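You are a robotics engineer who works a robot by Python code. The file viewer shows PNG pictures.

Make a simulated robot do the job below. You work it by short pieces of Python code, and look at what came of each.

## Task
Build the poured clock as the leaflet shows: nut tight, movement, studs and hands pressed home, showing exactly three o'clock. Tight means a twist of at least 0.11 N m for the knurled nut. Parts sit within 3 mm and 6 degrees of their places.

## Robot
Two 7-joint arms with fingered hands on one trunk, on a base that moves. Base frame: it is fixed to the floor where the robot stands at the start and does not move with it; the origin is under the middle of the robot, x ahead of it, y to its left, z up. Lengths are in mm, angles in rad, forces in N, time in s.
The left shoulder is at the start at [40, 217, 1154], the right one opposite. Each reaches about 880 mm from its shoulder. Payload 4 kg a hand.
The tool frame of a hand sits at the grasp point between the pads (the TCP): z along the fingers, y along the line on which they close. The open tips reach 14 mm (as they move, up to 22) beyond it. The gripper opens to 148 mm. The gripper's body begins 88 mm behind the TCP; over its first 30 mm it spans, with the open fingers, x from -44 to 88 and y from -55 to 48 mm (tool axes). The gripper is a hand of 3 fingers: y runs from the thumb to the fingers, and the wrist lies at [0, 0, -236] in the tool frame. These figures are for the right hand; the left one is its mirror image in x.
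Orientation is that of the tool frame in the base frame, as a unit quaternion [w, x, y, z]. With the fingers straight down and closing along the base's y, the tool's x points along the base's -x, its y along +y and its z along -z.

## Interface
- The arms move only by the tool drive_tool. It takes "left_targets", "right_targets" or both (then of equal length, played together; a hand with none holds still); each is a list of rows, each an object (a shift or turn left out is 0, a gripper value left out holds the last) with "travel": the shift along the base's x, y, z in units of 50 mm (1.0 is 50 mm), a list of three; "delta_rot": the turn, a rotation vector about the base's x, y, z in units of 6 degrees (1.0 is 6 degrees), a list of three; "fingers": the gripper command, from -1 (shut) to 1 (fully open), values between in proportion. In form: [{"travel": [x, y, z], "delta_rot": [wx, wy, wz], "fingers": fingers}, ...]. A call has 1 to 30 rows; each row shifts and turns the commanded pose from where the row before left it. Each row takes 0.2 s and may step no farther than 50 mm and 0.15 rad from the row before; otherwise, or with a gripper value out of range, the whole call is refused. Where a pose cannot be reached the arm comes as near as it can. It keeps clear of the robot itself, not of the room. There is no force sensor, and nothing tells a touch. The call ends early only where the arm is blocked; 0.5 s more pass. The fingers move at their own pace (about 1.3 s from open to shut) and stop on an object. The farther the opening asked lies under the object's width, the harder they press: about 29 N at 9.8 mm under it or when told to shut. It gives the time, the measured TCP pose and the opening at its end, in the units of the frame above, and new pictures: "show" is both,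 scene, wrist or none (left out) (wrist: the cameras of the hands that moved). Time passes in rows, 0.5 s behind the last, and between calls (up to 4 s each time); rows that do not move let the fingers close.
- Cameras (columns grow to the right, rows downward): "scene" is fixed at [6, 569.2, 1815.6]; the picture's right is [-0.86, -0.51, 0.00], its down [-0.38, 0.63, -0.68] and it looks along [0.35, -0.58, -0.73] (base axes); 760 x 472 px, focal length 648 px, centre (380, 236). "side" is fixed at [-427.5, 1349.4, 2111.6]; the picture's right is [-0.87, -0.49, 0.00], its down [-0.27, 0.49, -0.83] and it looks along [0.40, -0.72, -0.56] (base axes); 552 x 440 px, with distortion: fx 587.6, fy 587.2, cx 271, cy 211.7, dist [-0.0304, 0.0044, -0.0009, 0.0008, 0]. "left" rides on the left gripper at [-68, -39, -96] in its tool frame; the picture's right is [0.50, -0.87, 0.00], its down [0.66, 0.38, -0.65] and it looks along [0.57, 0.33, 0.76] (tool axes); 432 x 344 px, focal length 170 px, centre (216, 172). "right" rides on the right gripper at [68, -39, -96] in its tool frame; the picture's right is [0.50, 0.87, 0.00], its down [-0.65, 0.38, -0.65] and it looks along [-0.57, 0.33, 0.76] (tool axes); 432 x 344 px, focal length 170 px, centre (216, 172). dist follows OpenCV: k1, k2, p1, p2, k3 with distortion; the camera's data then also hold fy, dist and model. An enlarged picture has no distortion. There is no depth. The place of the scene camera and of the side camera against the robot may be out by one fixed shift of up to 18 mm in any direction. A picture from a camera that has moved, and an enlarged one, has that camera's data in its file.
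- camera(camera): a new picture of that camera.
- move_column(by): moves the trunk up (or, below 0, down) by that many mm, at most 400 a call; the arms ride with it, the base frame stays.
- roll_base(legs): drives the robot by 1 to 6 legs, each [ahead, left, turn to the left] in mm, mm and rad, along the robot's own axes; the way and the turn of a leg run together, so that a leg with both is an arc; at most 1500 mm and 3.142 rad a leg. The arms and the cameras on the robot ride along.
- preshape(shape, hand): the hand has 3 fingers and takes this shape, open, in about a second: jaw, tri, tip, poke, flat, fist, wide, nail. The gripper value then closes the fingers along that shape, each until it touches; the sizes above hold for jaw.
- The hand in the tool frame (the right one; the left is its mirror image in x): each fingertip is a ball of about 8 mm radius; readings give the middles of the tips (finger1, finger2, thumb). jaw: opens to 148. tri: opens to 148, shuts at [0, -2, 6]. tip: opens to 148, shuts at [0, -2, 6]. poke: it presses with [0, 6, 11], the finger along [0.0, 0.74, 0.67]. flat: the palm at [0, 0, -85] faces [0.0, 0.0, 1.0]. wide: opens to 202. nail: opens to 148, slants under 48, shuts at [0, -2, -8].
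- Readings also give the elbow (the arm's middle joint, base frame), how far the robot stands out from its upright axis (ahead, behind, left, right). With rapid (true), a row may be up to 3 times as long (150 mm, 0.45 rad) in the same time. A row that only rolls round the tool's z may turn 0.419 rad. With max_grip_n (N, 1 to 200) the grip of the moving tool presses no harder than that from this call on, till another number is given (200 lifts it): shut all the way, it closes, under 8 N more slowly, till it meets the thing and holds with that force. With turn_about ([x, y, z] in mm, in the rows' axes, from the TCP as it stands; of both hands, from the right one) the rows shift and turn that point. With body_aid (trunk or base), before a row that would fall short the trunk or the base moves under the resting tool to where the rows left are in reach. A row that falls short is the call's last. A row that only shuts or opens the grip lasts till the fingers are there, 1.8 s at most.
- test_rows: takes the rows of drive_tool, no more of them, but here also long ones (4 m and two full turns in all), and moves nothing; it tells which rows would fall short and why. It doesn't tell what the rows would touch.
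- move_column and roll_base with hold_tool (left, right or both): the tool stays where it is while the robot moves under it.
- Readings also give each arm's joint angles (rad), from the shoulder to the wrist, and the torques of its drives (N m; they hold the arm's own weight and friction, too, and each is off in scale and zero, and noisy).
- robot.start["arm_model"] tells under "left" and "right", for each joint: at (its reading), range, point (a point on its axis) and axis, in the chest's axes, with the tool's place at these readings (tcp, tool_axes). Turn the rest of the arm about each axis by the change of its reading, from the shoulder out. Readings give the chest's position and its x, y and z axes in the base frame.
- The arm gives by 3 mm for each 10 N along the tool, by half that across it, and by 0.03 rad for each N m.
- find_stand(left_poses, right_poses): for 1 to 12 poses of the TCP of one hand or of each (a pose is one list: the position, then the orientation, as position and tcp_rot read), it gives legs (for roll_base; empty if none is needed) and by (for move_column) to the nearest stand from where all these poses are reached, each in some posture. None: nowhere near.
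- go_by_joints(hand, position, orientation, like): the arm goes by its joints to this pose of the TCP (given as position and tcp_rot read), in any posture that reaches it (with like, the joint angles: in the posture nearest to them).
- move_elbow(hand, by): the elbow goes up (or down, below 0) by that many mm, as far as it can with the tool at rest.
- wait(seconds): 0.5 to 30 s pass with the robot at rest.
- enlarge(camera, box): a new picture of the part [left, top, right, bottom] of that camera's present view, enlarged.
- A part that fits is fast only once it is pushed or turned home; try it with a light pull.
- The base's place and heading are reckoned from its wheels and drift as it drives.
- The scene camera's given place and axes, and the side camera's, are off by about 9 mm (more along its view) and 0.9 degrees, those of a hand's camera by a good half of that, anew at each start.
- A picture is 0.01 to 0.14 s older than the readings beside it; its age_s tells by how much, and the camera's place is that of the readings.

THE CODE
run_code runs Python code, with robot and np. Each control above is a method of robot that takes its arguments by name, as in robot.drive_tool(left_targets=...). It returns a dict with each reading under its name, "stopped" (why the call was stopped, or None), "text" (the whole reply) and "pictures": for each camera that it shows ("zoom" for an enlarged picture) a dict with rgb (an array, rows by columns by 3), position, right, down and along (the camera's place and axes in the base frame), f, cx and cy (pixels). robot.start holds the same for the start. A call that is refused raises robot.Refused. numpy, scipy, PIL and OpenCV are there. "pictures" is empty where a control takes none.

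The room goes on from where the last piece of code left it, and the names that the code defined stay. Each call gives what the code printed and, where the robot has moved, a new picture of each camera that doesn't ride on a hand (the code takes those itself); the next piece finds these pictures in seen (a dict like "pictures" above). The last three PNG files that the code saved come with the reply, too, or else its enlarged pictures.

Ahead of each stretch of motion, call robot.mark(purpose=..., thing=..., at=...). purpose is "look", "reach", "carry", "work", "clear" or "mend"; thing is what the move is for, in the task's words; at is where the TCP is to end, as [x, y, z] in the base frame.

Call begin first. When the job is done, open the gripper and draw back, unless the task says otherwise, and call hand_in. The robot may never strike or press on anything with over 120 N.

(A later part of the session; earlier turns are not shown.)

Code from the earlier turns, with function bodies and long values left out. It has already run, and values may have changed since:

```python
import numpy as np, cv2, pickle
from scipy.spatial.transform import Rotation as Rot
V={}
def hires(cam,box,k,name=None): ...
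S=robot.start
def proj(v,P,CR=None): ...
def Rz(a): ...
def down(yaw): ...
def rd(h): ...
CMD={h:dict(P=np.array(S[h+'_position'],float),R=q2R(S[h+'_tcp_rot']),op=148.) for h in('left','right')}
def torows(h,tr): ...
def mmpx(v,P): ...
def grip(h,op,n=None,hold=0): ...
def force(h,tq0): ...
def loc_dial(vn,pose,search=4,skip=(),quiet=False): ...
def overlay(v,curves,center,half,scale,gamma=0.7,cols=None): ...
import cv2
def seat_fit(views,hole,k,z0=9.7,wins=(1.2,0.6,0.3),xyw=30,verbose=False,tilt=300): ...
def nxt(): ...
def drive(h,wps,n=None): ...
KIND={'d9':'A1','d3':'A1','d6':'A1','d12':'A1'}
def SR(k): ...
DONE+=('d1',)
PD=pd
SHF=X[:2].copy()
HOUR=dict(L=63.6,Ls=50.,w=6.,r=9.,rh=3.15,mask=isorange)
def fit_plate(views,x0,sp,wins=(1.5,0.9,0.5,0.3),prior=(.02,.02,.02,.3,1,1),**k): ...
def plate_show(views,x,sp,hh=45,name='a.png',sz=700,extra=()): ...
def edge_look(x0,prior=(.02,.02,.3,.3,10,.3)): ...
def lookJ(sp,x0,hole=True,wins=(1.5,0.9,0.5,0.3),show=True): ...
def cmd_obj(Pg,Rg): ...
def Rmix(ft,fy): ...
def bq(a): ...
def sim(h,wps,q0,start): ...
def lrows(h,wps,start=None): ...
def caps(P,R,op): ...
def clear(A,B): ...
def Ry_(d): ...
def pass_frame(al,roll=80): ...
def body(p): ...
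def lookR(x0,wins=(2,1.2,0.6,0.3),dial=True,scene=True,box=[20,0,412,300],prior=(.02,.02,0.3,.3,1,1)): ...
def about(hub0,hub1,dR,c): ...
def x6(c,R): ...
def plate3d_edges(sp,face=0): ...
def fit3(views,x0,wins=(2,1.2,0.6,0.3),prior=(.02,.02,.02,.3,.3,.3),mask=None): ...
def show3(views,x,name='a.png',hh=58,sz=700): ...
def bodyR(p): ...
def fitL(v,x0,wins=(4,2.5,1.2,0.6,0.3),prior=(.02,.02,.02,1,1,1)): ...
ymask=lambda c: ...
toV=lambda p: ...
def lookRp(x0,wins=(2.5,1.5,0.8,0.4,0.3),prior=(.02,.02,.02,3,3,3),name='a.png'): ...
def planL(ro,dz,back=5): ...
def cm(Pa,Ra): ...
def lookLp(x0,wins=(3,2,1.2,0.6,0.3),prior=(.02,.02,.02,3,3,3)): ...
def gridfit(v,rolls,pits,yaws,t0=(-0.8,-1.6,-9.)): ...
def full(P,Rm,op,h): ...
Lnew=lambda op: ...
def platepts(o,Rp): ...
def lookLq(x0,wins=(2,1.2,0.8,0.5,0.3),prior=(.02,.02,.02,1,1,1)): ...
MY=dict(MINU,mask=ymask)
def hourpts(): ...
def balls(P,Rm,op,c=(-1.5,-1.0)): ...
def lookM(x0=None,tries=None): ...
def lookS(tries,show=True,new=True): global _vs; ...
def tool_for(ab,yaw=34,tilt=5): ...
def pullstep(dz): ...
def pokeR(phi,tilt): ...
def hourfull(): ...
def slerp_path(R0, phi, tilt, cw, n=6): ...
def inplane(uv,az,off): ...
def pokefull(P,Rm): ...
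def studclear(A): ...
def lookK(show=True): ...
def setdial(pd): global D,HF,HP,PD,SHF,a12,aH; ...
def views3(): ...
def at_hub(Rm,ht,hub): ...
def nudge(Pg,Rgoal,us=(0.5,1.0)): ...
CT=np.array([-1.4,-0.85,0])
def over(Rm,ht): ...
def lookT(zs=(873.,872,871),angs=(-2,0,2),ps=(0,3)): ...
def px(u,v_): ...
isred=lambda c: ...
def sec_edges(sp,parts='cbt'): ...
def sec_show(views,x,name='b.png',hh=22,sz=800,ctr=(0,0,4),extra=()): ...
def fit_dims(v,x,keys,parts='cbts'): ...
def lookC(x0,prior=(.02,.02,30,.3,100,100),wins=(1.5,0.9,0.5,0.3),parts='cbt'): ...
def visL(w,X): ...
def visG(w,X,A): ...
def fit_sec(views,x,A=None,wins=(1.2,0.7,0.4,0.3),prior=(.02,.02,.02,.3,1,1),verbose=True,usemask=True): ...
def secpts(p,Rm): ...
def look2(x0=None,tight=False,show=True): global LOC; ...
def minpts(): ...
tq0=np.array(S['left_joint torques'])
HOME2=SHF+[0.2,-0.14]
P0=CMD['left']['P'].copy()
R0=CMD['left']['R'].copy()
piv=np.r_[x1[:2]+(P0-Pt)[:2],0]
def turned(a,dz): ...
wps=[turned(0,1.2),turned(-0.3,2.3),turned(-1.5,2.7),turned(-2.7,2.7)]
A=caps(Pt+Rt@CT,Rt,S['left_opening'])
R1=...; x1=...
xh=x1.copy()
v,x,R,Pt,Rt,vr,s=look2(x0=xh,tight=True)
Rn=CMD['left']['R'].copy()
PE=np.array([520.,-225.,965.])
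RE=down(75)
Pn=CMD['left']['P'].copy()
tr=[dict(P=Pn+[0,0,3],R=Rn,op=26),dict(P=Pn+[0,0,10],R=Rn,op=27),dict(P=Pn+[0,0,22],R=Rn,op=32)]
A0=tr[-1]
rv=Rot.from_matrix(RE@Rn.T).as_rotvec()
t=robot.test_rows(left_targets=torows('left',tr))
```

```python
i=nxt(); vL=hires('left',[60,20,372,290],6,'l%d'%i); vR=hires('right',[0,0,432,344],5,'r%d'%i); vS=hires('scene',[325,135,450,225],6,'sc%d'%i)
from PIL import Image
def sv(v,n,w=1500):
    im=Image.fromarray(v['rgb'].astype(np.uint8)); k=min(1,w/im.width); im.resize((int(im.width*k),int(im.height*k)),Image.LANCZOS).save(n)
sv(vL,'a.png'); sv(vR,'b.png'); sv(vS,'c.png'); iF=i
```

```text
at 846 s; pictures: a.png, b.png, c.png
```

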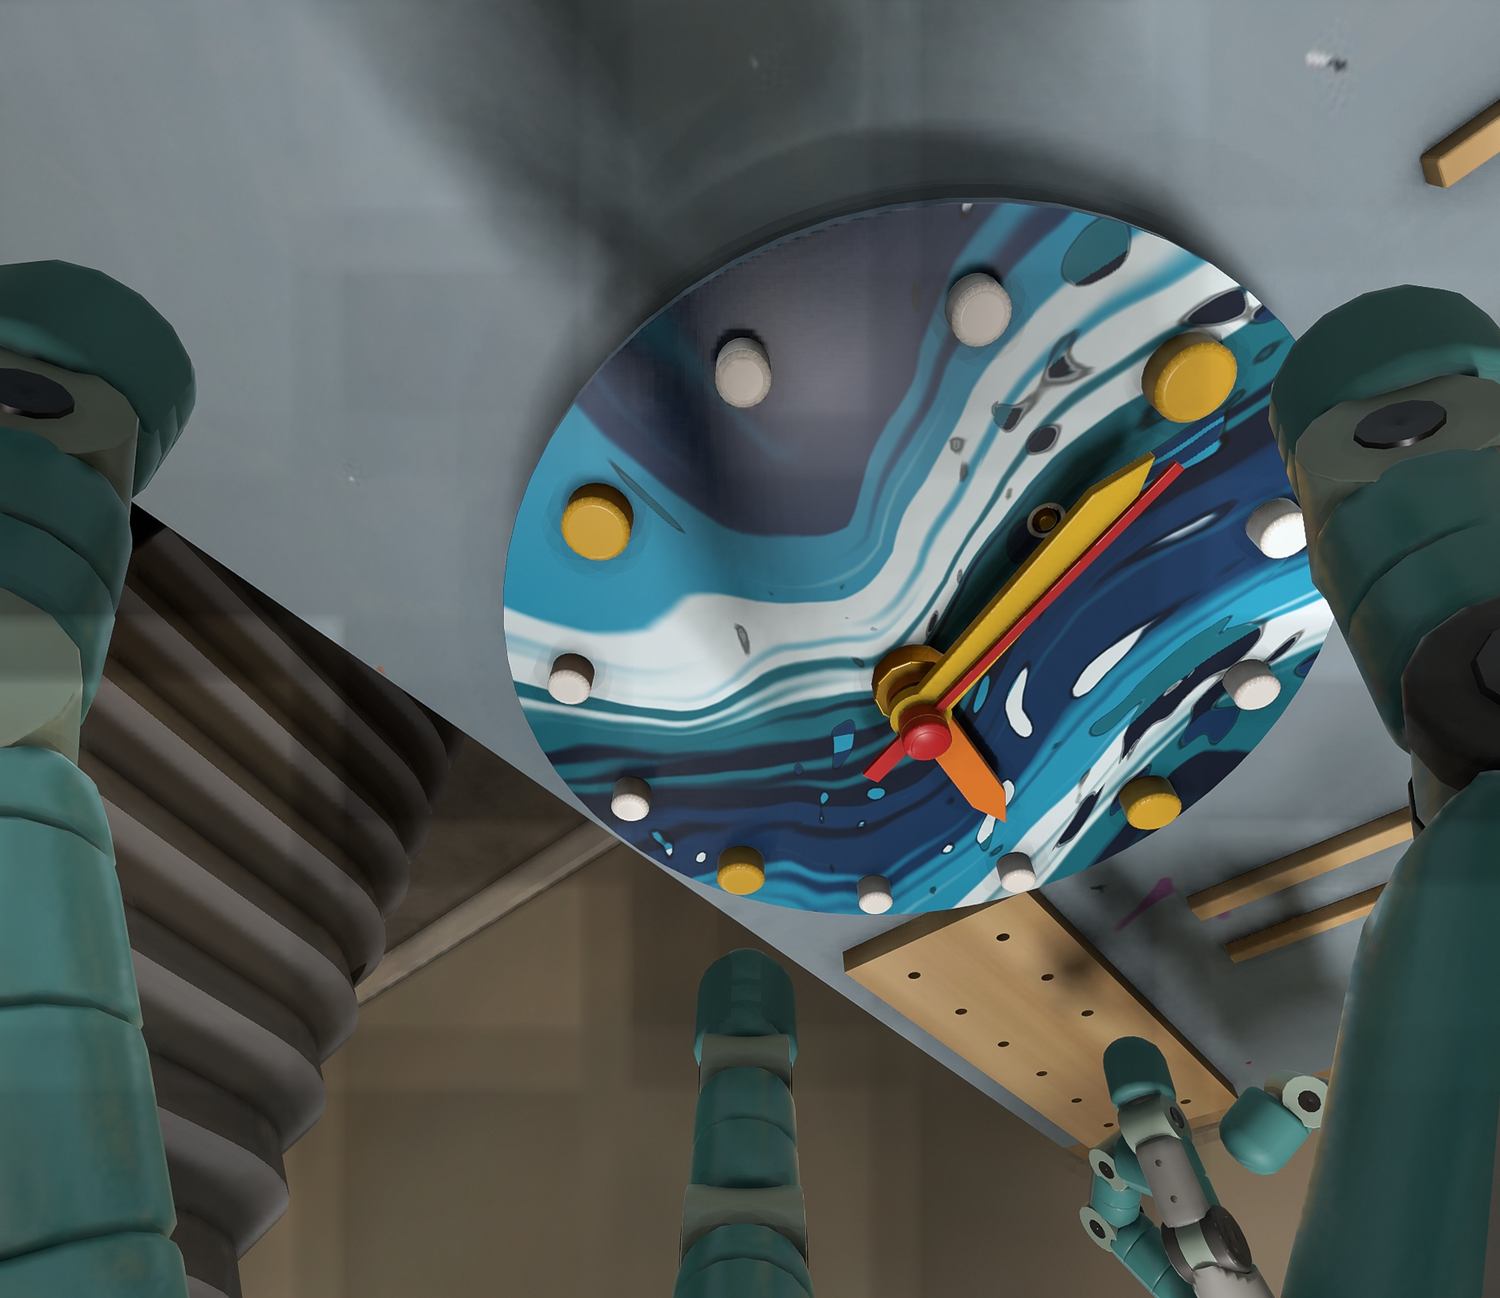

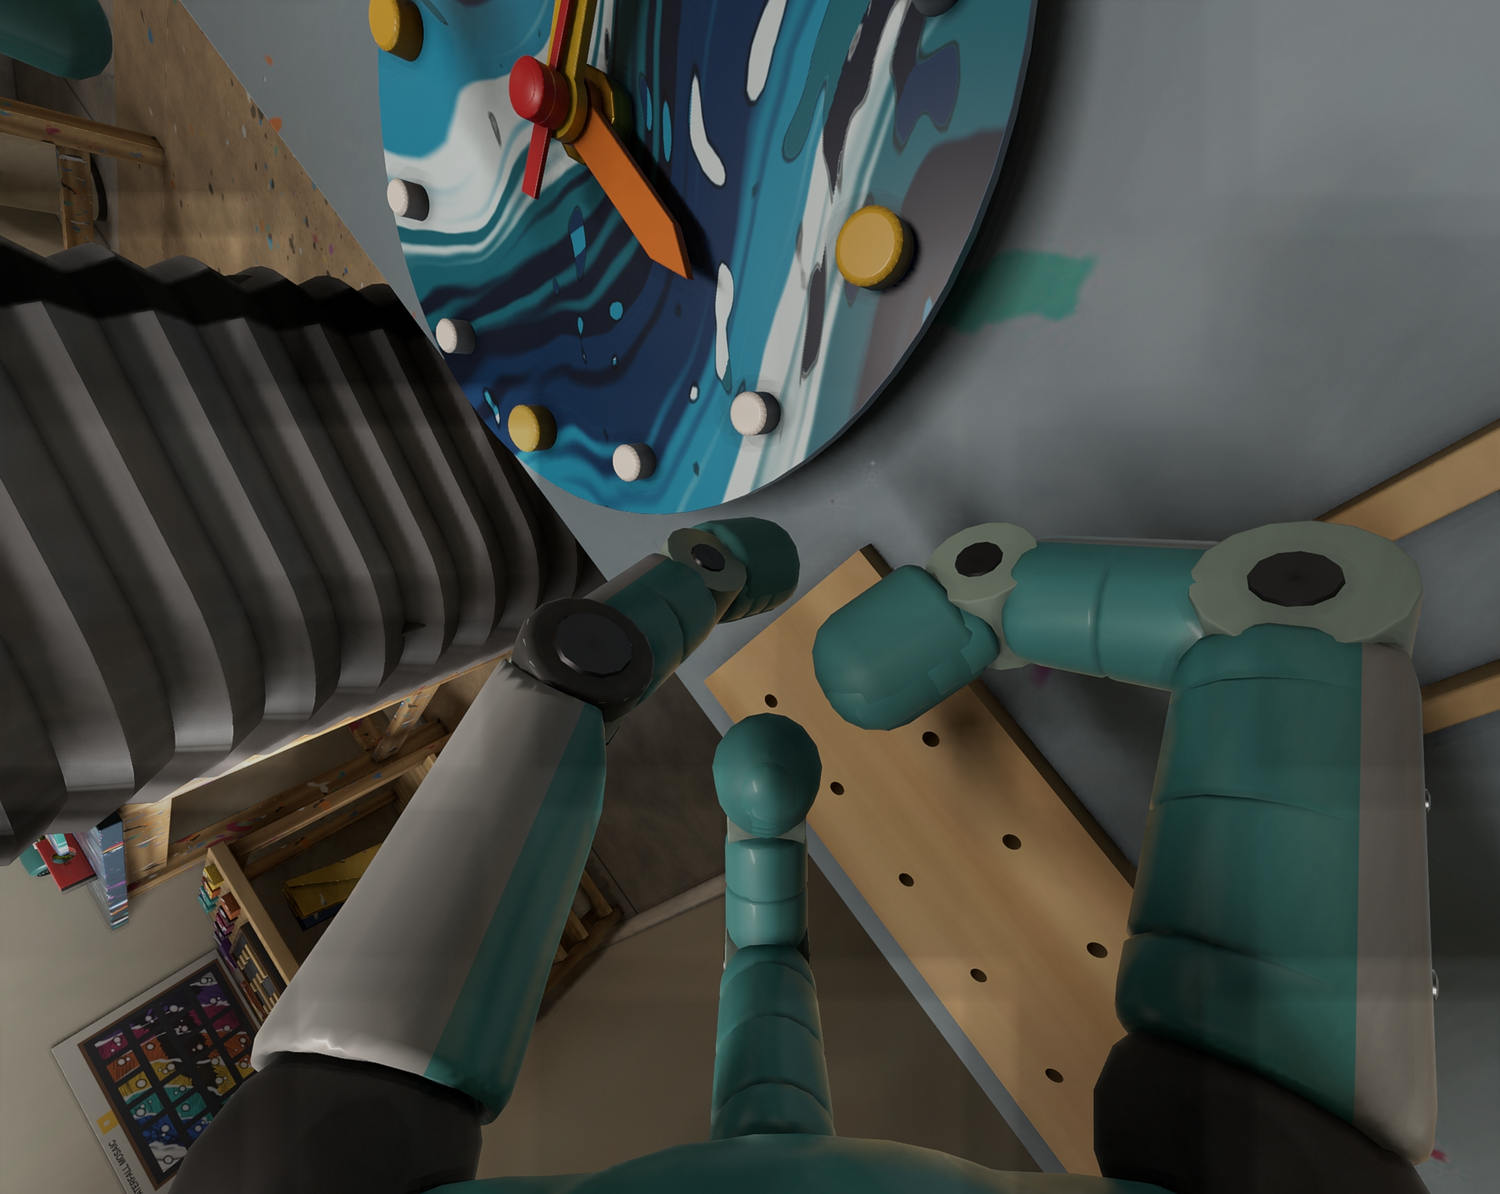

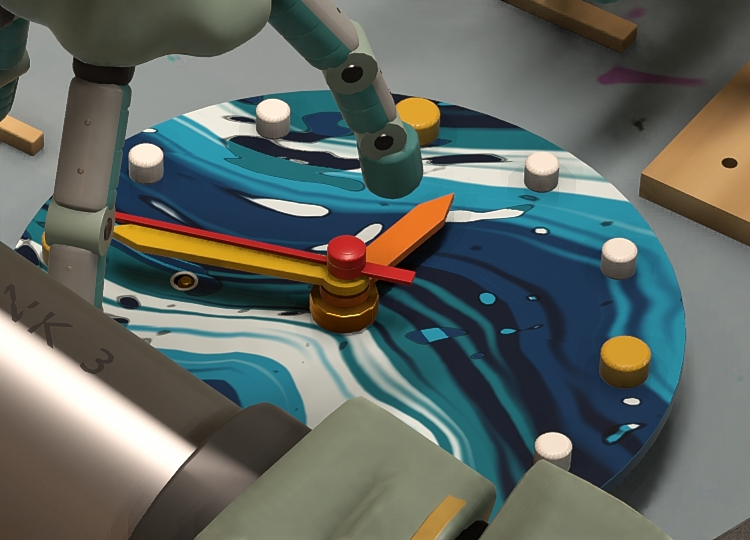

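```python
loc_dial('l%d'%iF,PD,skip=DONE); loc_dial('r%d'%iF,PD,skip=DONE)
views=[vL,vR,vS]
xs,Rs_,n_,m_=fit_sec(views,xh,A=None,wins=(1.0,0.6,0.4,0.3),prior=(.05,.05,.05,1,1,1),usemask=False)
print('second: angle %.2f'%np.degrees(PD[3]-xs[3]),'base-shaft',xs[:2]-SHF)
xm,Rm_=fit_plate(views,np.r_[SHF,871.4,np.radians(16.5),0,0],MY,wins=(1.0,0.6,0.4,0.3),prior=(.3,.3,.05,.3,1,1),smin=15)
print('minute',xm[:3],'angle %.2f'%np.degrees(PD[3]-xm[3]),np.degrees(xm[4:]))
xo,Ro_=fit_plate(views,np.r_[SHF,865.4,np.radians(-74.5),0,0],HOUR,wins=(1.0,0.6,0.4,0.3),prior=(.3,.3,.05,.3,1,1),smin=18)
print('hour',xo[:3],'angle %.2f'%np.degrees(PD[3]-xo[3]),np.degrees(xo[4:]))
for h in DONE:
    try:
        q=seat_fit([vL,vS] ,h,KIND[h],z0=SR(KIND[h])[1])[0]; print(h,KIND[h],np.round(q[:2]-PD[:2],1),'r %.1f'%np.hypot(*(q[:2]-PD[:2])),'h %.2f'%(q[2]-850.47))
    except Exception as e: print(h,'err',e)
sec_show(views,xs,'a.png',sz=650,hh=60,ctr=(30,0,0))
plate_show(views,xm,MY,hh=55,name='b.png',sz=650)
plate_show(views,xo,HOUR,hh=45,name='c.png',sz=650)
```

```text
l357 n 36 med 0.05 max 1.62 e [-0.06 -0.77 -0.13 -0.48  0.24 -3.07]
r357 n 23 med 0.04 max 1.01 e [-0.97  1.44 -0.33  1.    2.25 -1.14]
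pos [ 498.72 -318.78  872.93] yaw 16.1 tilt [0.21 1.15] n [67, 74, 64] med 0.093
second: angle -1.11 base-shaft [-0.22 -0.78]
pos [ 498.99 -318.16  871.22] yaw 16.5 tilt deg [0.   0.28] n [69, 35, 55] med 0.029
minute [ 498.99 -318.16  871.22] angle -1.59 [0.   0.28]
pos [ 499.29 -317.99  865.71] yaw -74.1 tilt deg [ 2.01 -2.54] n [23, 23, 35] med 0.074
hour [ 499.29 -317.99  865.71] angle 89.06 [ 2.01 -2.54]
d9 A1 [-27.1 101.4] r 105.0 h 9.79
d3 A1 [  27.1 -101.4] r 105.0 h 10.19
d6 A1 [-101.4  -27.1] r 105.0 h 10.19
d12 A1 [101.7  27.1] r 105.2 h 9.85
d2 A0 [ 74.3 -74.3] r 105.1 h 10.09
d7 A0 [-101.4   27.3] r 105.0 h 10.01
d11 A0 [74.3 74.2] r 105.0 h 9.13
d10 A0 [ 27.3 101.4] r 105.0 h 9.00
d8 A0 [-74.2  74.3] r 105.0 h 9.91
d4 A0 [ -27.3 -101.4] r 105.0 h 9.99
d5 A0 [-74.3 -74.2] r 105.0 h 10.38
d1 A0 [101.6 -27.3] r 105.2 h 10.10
at 846 s; pictures: a.png, b.png, c.png
```

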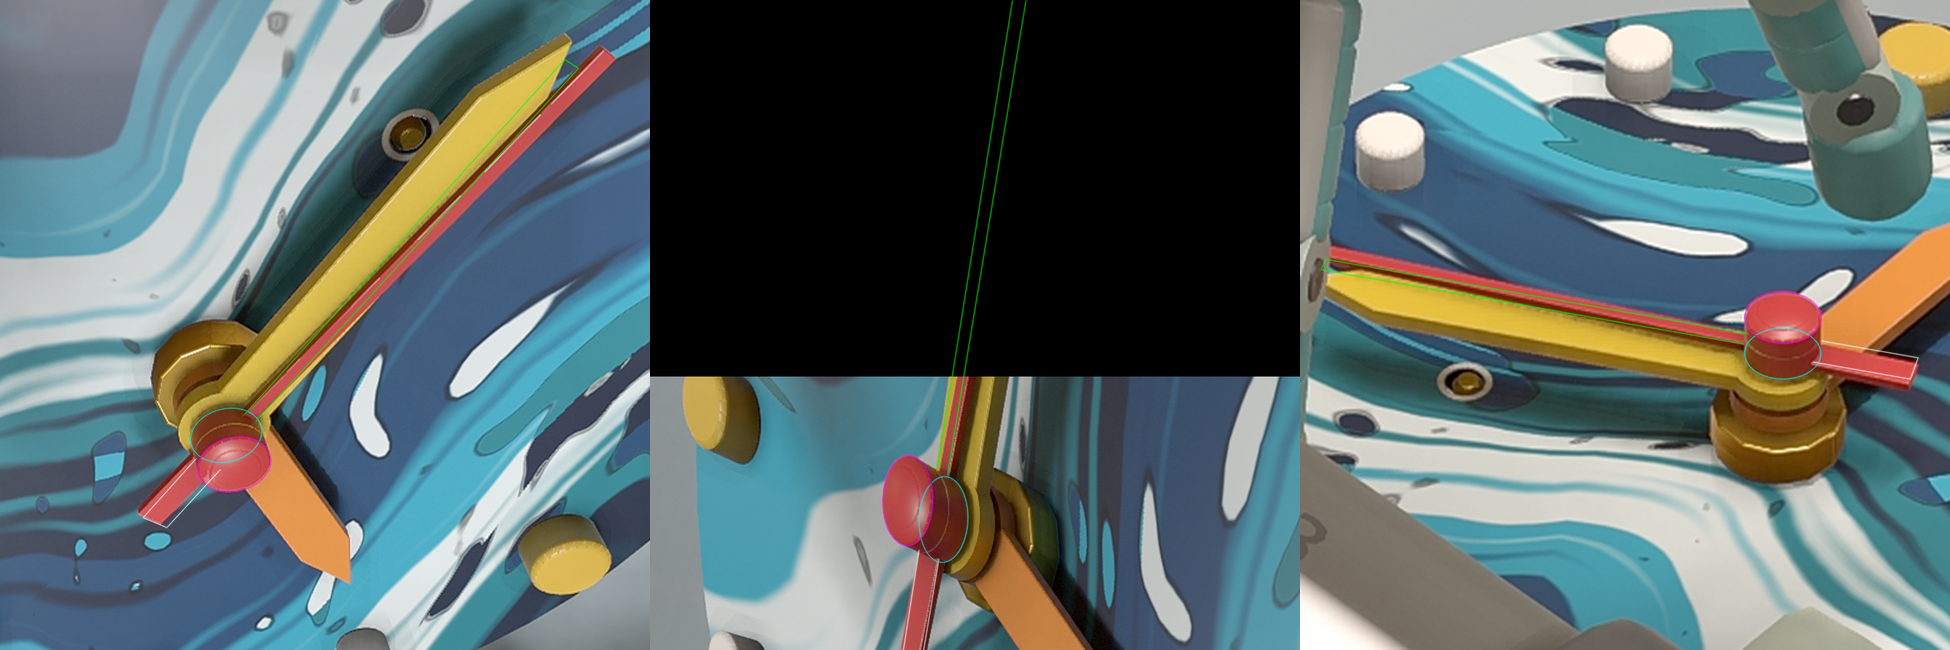

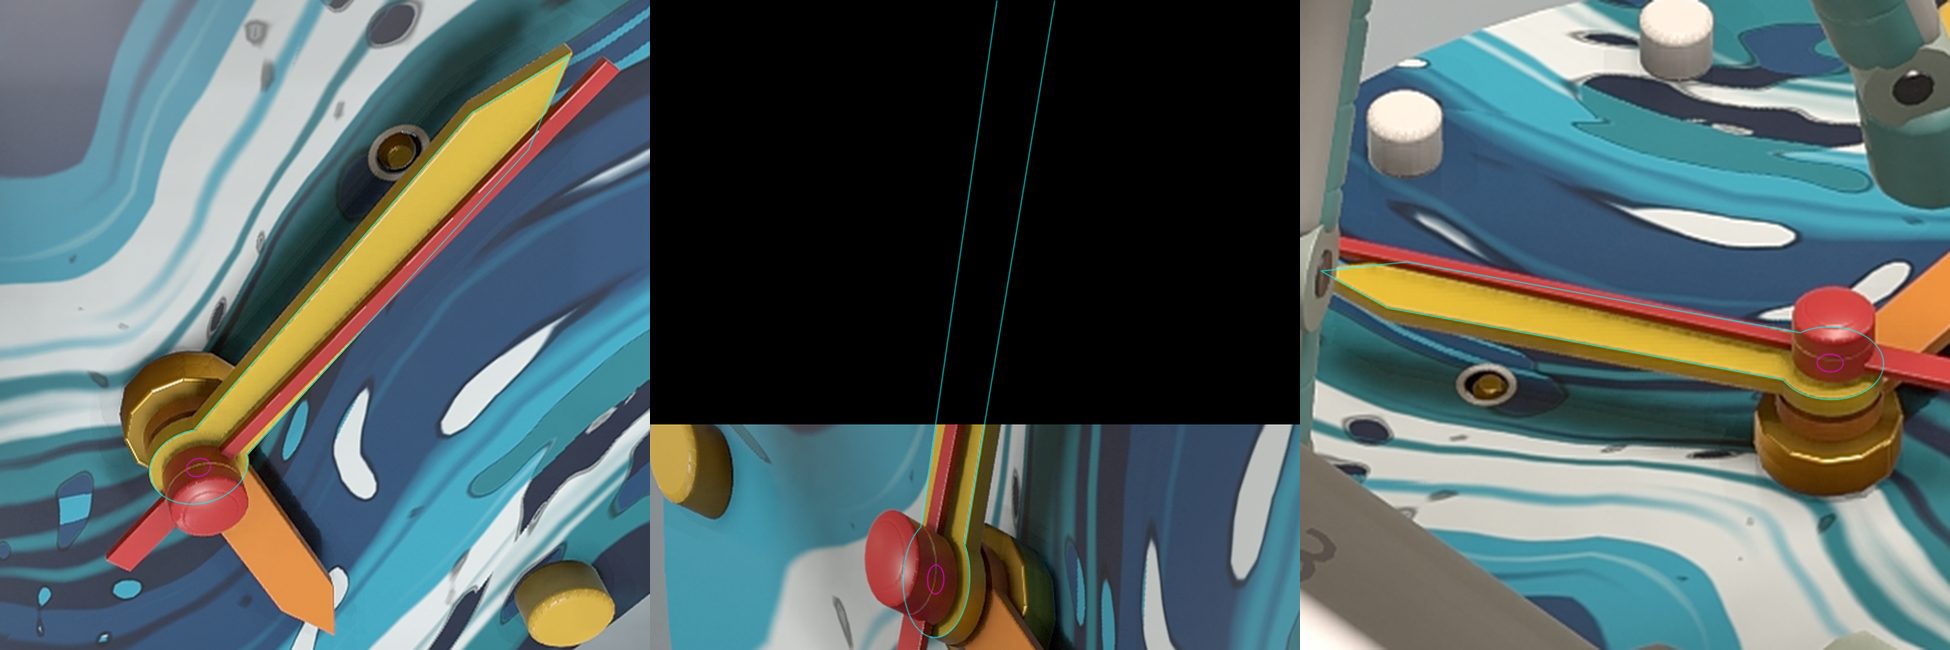

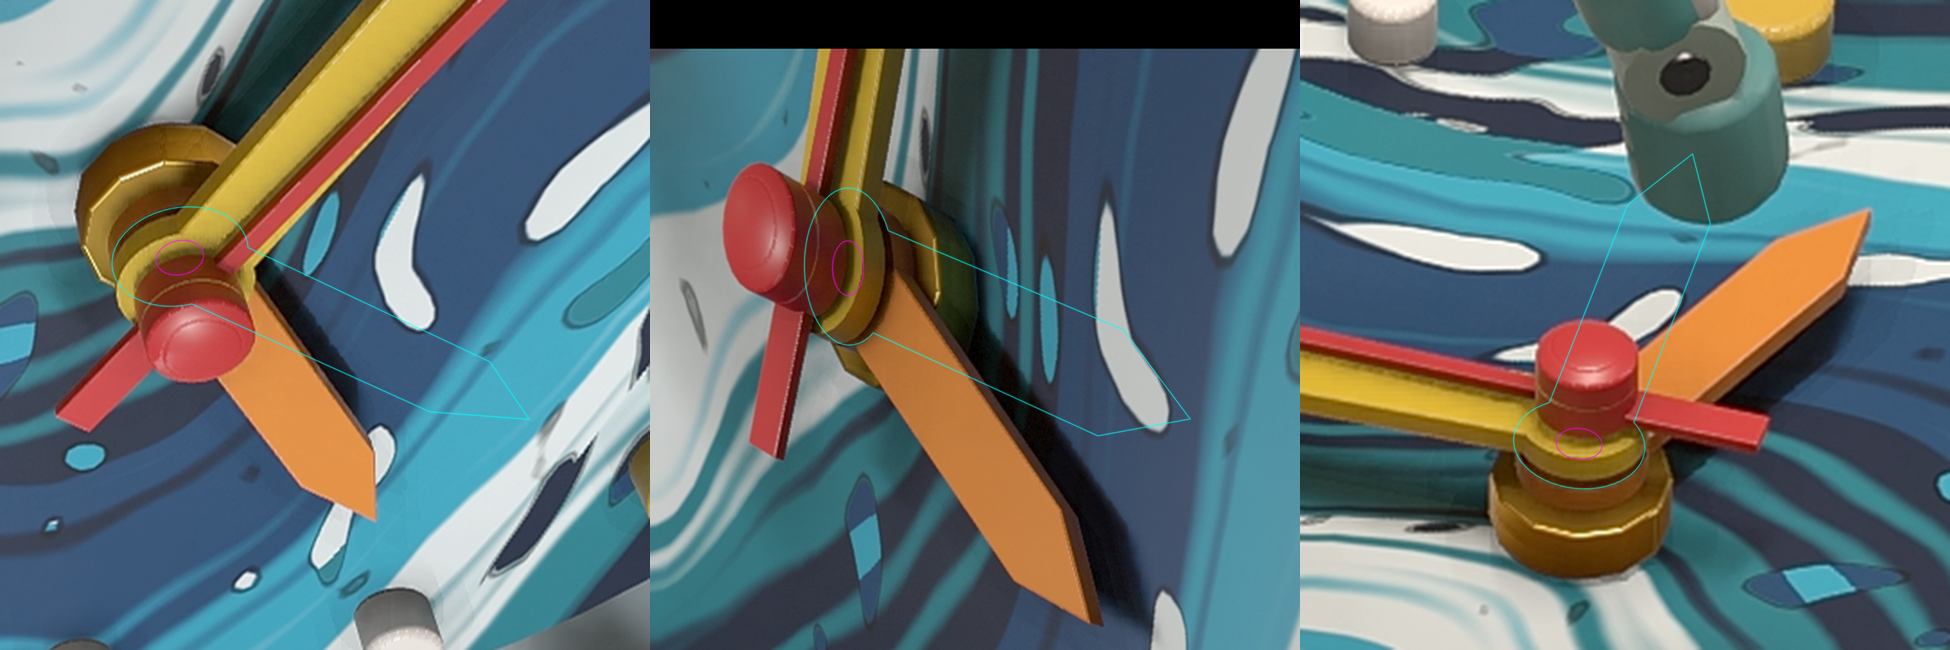

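```python
for y0 in (-100,-104,-108):
    xo,Ro_=fit_plate(views,np.r_[SHF,865.4,np.radians(y0),0,0],HOUR,wins=(2.5,1.5,1.0,0.6,0.4,0.3),prior=(.3,.3,.05,.3,1,1),smin=18)
    print('hour',xo[:3],'angle %.2f'%np.degrees(PD[3]-xo[3]),np.degrees(xo[4:]))
    if y0==-104: xo1=xo.copy()
best=None
for y0 in (12.5,13.5,14.5,15.5):
    xs,Rs_,n_,m_=fit_sec(views,np.r_[HOME2,873,np.radians(y0),0,0],A=None,wins=(1.0,0.6,0.4,0.3),prior=(.05,.05,.05,1,1,1),usemask=False)
    if best is None or m_/n_**2<best[0]: best=(m_/n_**2,xs)
xs=best[1]
print('second: angle %.2f'%np.degrees(PD[3]-xs[3]),'base-shaft',xs[:2]-SHF)
sec_show(views,xs,'a.png',sz=650,hh=60,ctr=(30,0,0))
sec_show(views,xs,'b.png',sz=650,hh=18,ctr=(0,0,0))
plate_show(views,xo1,HOUR,hh=45,name='c.png',sz=650)
```

```text
pos [ 499.26 -318.6   866.52] yaw -99.3 tilt deg [1.78 0.45] n [65, 62, 58] med 0.074
hour [ 499.26 -318.6   866.52] angle 114.29 [1.78 0.45]
pos [ 498.91 -318.15  866.43] yaw -99.5 tilt deg [5.65 3.16] n [49, 50, 42] med 0.092
hour [ 498.91 -318.15  866.43] angle 114.44 [5.65 3.16]
pos [ 497.89 -318.68  866.48] yaw -106.0 tilt deg [1.19 9.94] n [23, 20, 35] med 0.078
hour [ 497.89 -318.68  866.48] angle 120.91 [1.19 9.94]
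pos [ 498.74 -318.84  872.94] yaw 12.3 tilt [0.01 1.04] n [73, 88, 77] med 0.087
pos [ 498.69 -318.51  872.96] yaw 13.4 tilt [1.33 1.29] n [89, 85, 89] med 0.083
pos [ 498.68 -318.51  872.96] yaw 13.4 tilt [1.37 1.35] n [89, 86, 89] med 0.084
pos [ 498.68 -318.5   872.97] yaw 13.4 tilt [1.38 1.3 ] n [89, 85, 89] med 0.084
second: angle 1.55 base-shaft [-0.27 -0.51]
at 846 s; pictures: a.png, b.png, c.png
```

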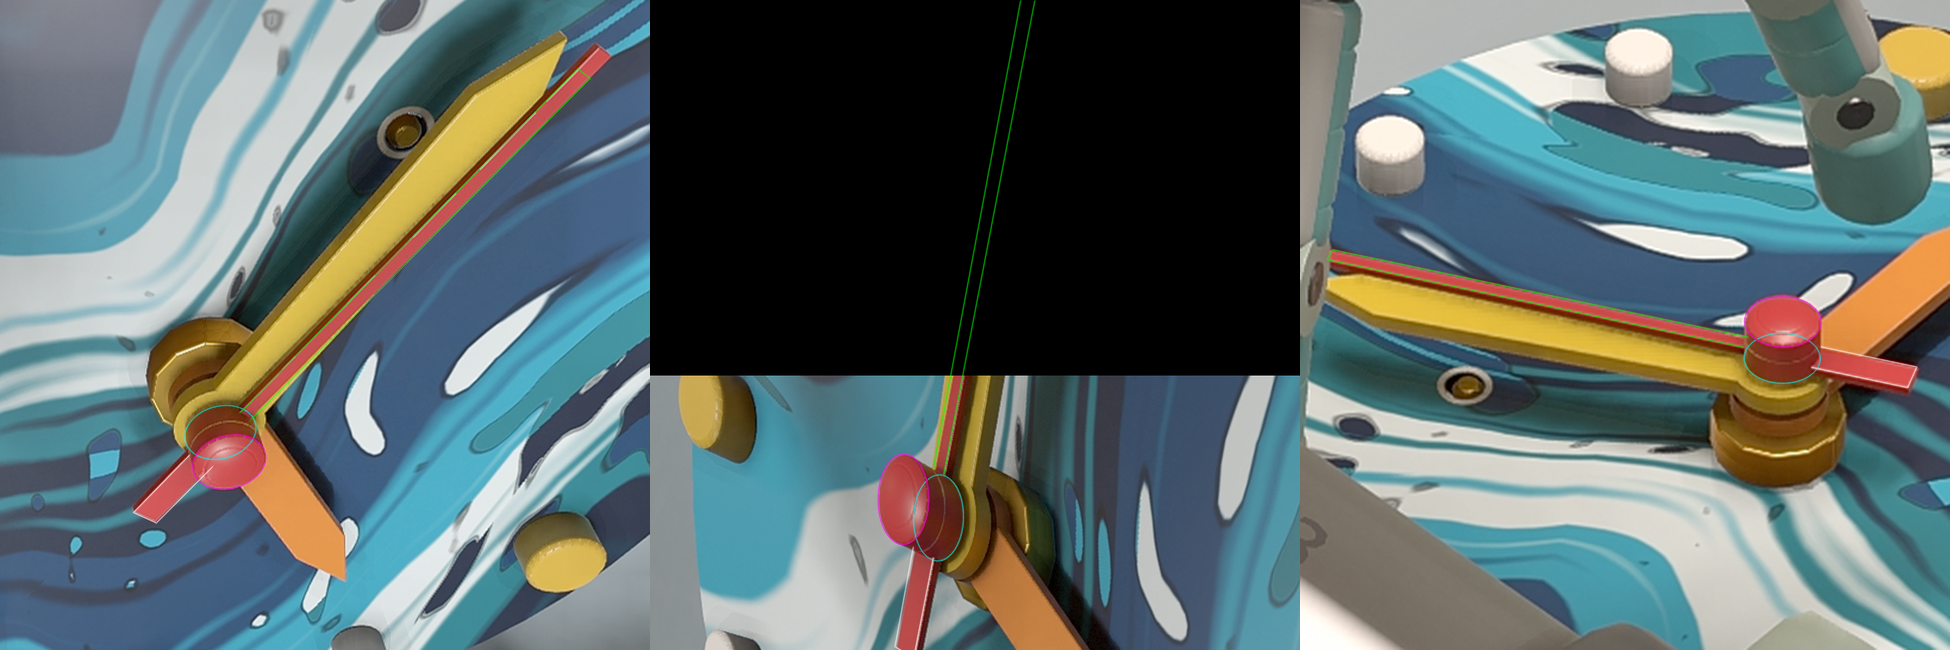

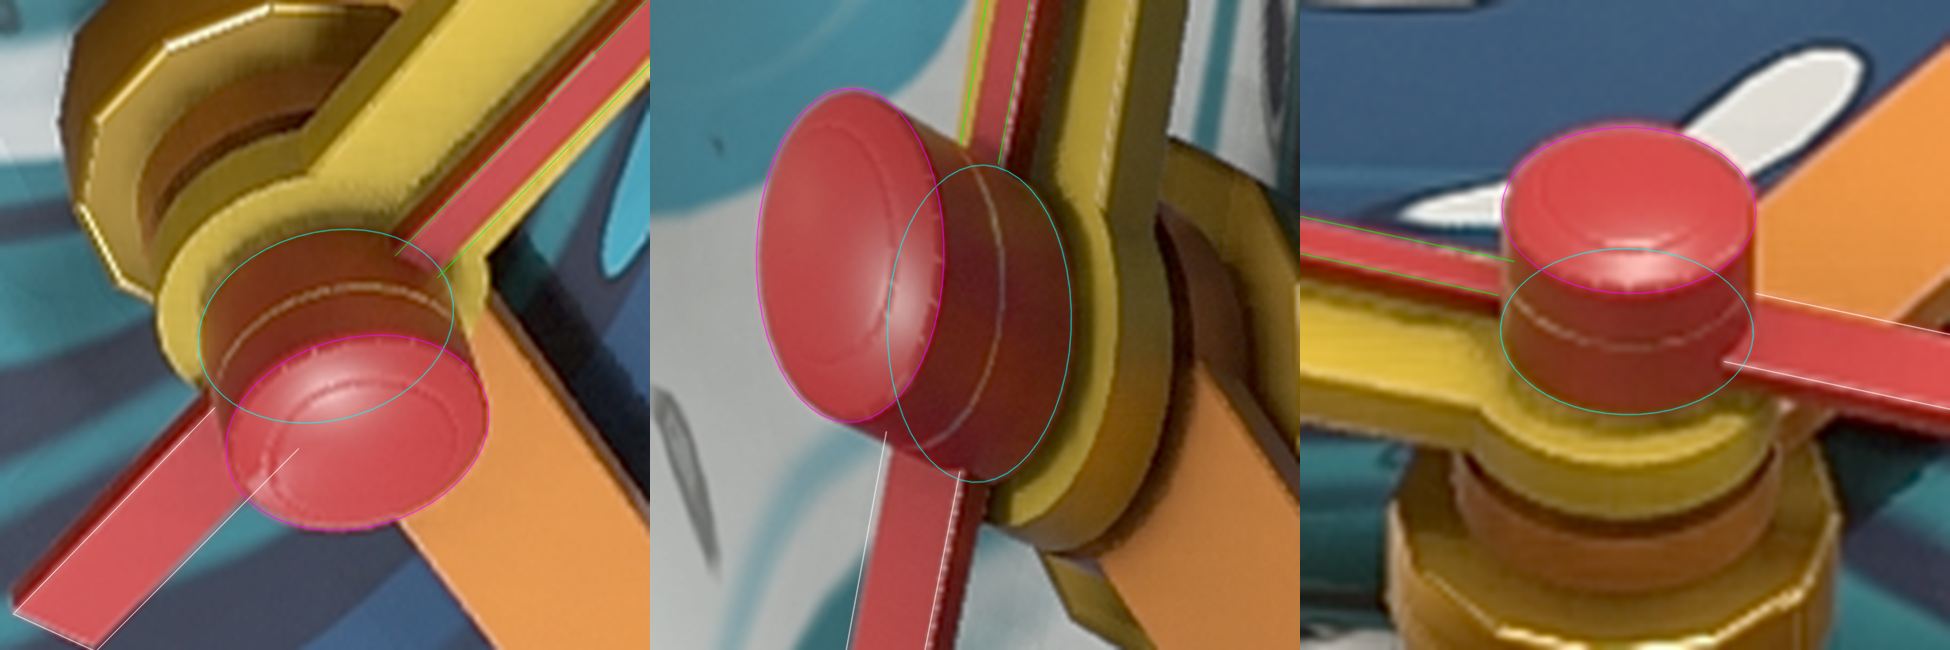

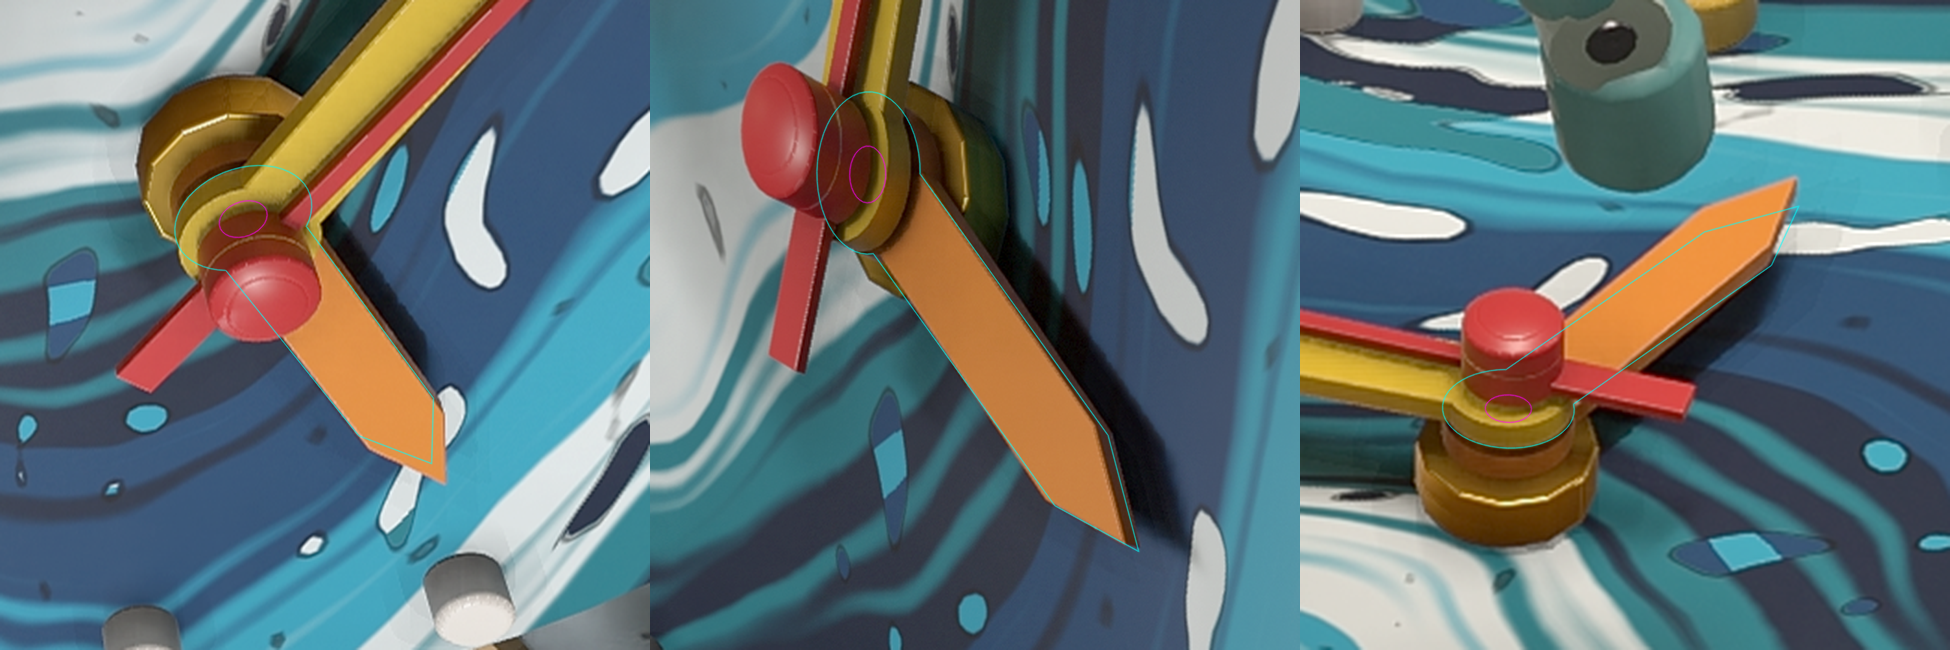

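```python
ks=[k for k in V if k.startswith('sc') or k.startswith('sv')]
def crop(v,c,hh,sz):
    h=int(hh/mmpx(v,c)); return cv2.resize(overlay(v,[],proj(v,c),h,sz/2/h,gamma=0.8)[0],(sz,sz))
def sheet(keys,name,c,hh=65,sz=320,nc=6):
    ims=[]
    for k in keys:
        im=np.ascontiguousarray(crop(V[k],c,hh,sz)); cv2.putText(im,k,(4,22),cv2.FONT_HERSHEY_SIMPLEX,0.8,(255,255,0),2); ims.append(im)
    while len(ims)%nc: ims.append(np.zeros_like(ims[0]))
    Image.fromarray(np.vstack([np.hstack(ims[i:i+nc]) for i in range(0,len(ims),nc)])).save(name)
c0=np.r_[SHF+[0,-15],868]
sheet(ks[-56:-32],'a.png',c0); sheet(ks[-32:-8],'b.png',c0)
```

```text
at 846 s; pictures: a.png, b.png
```

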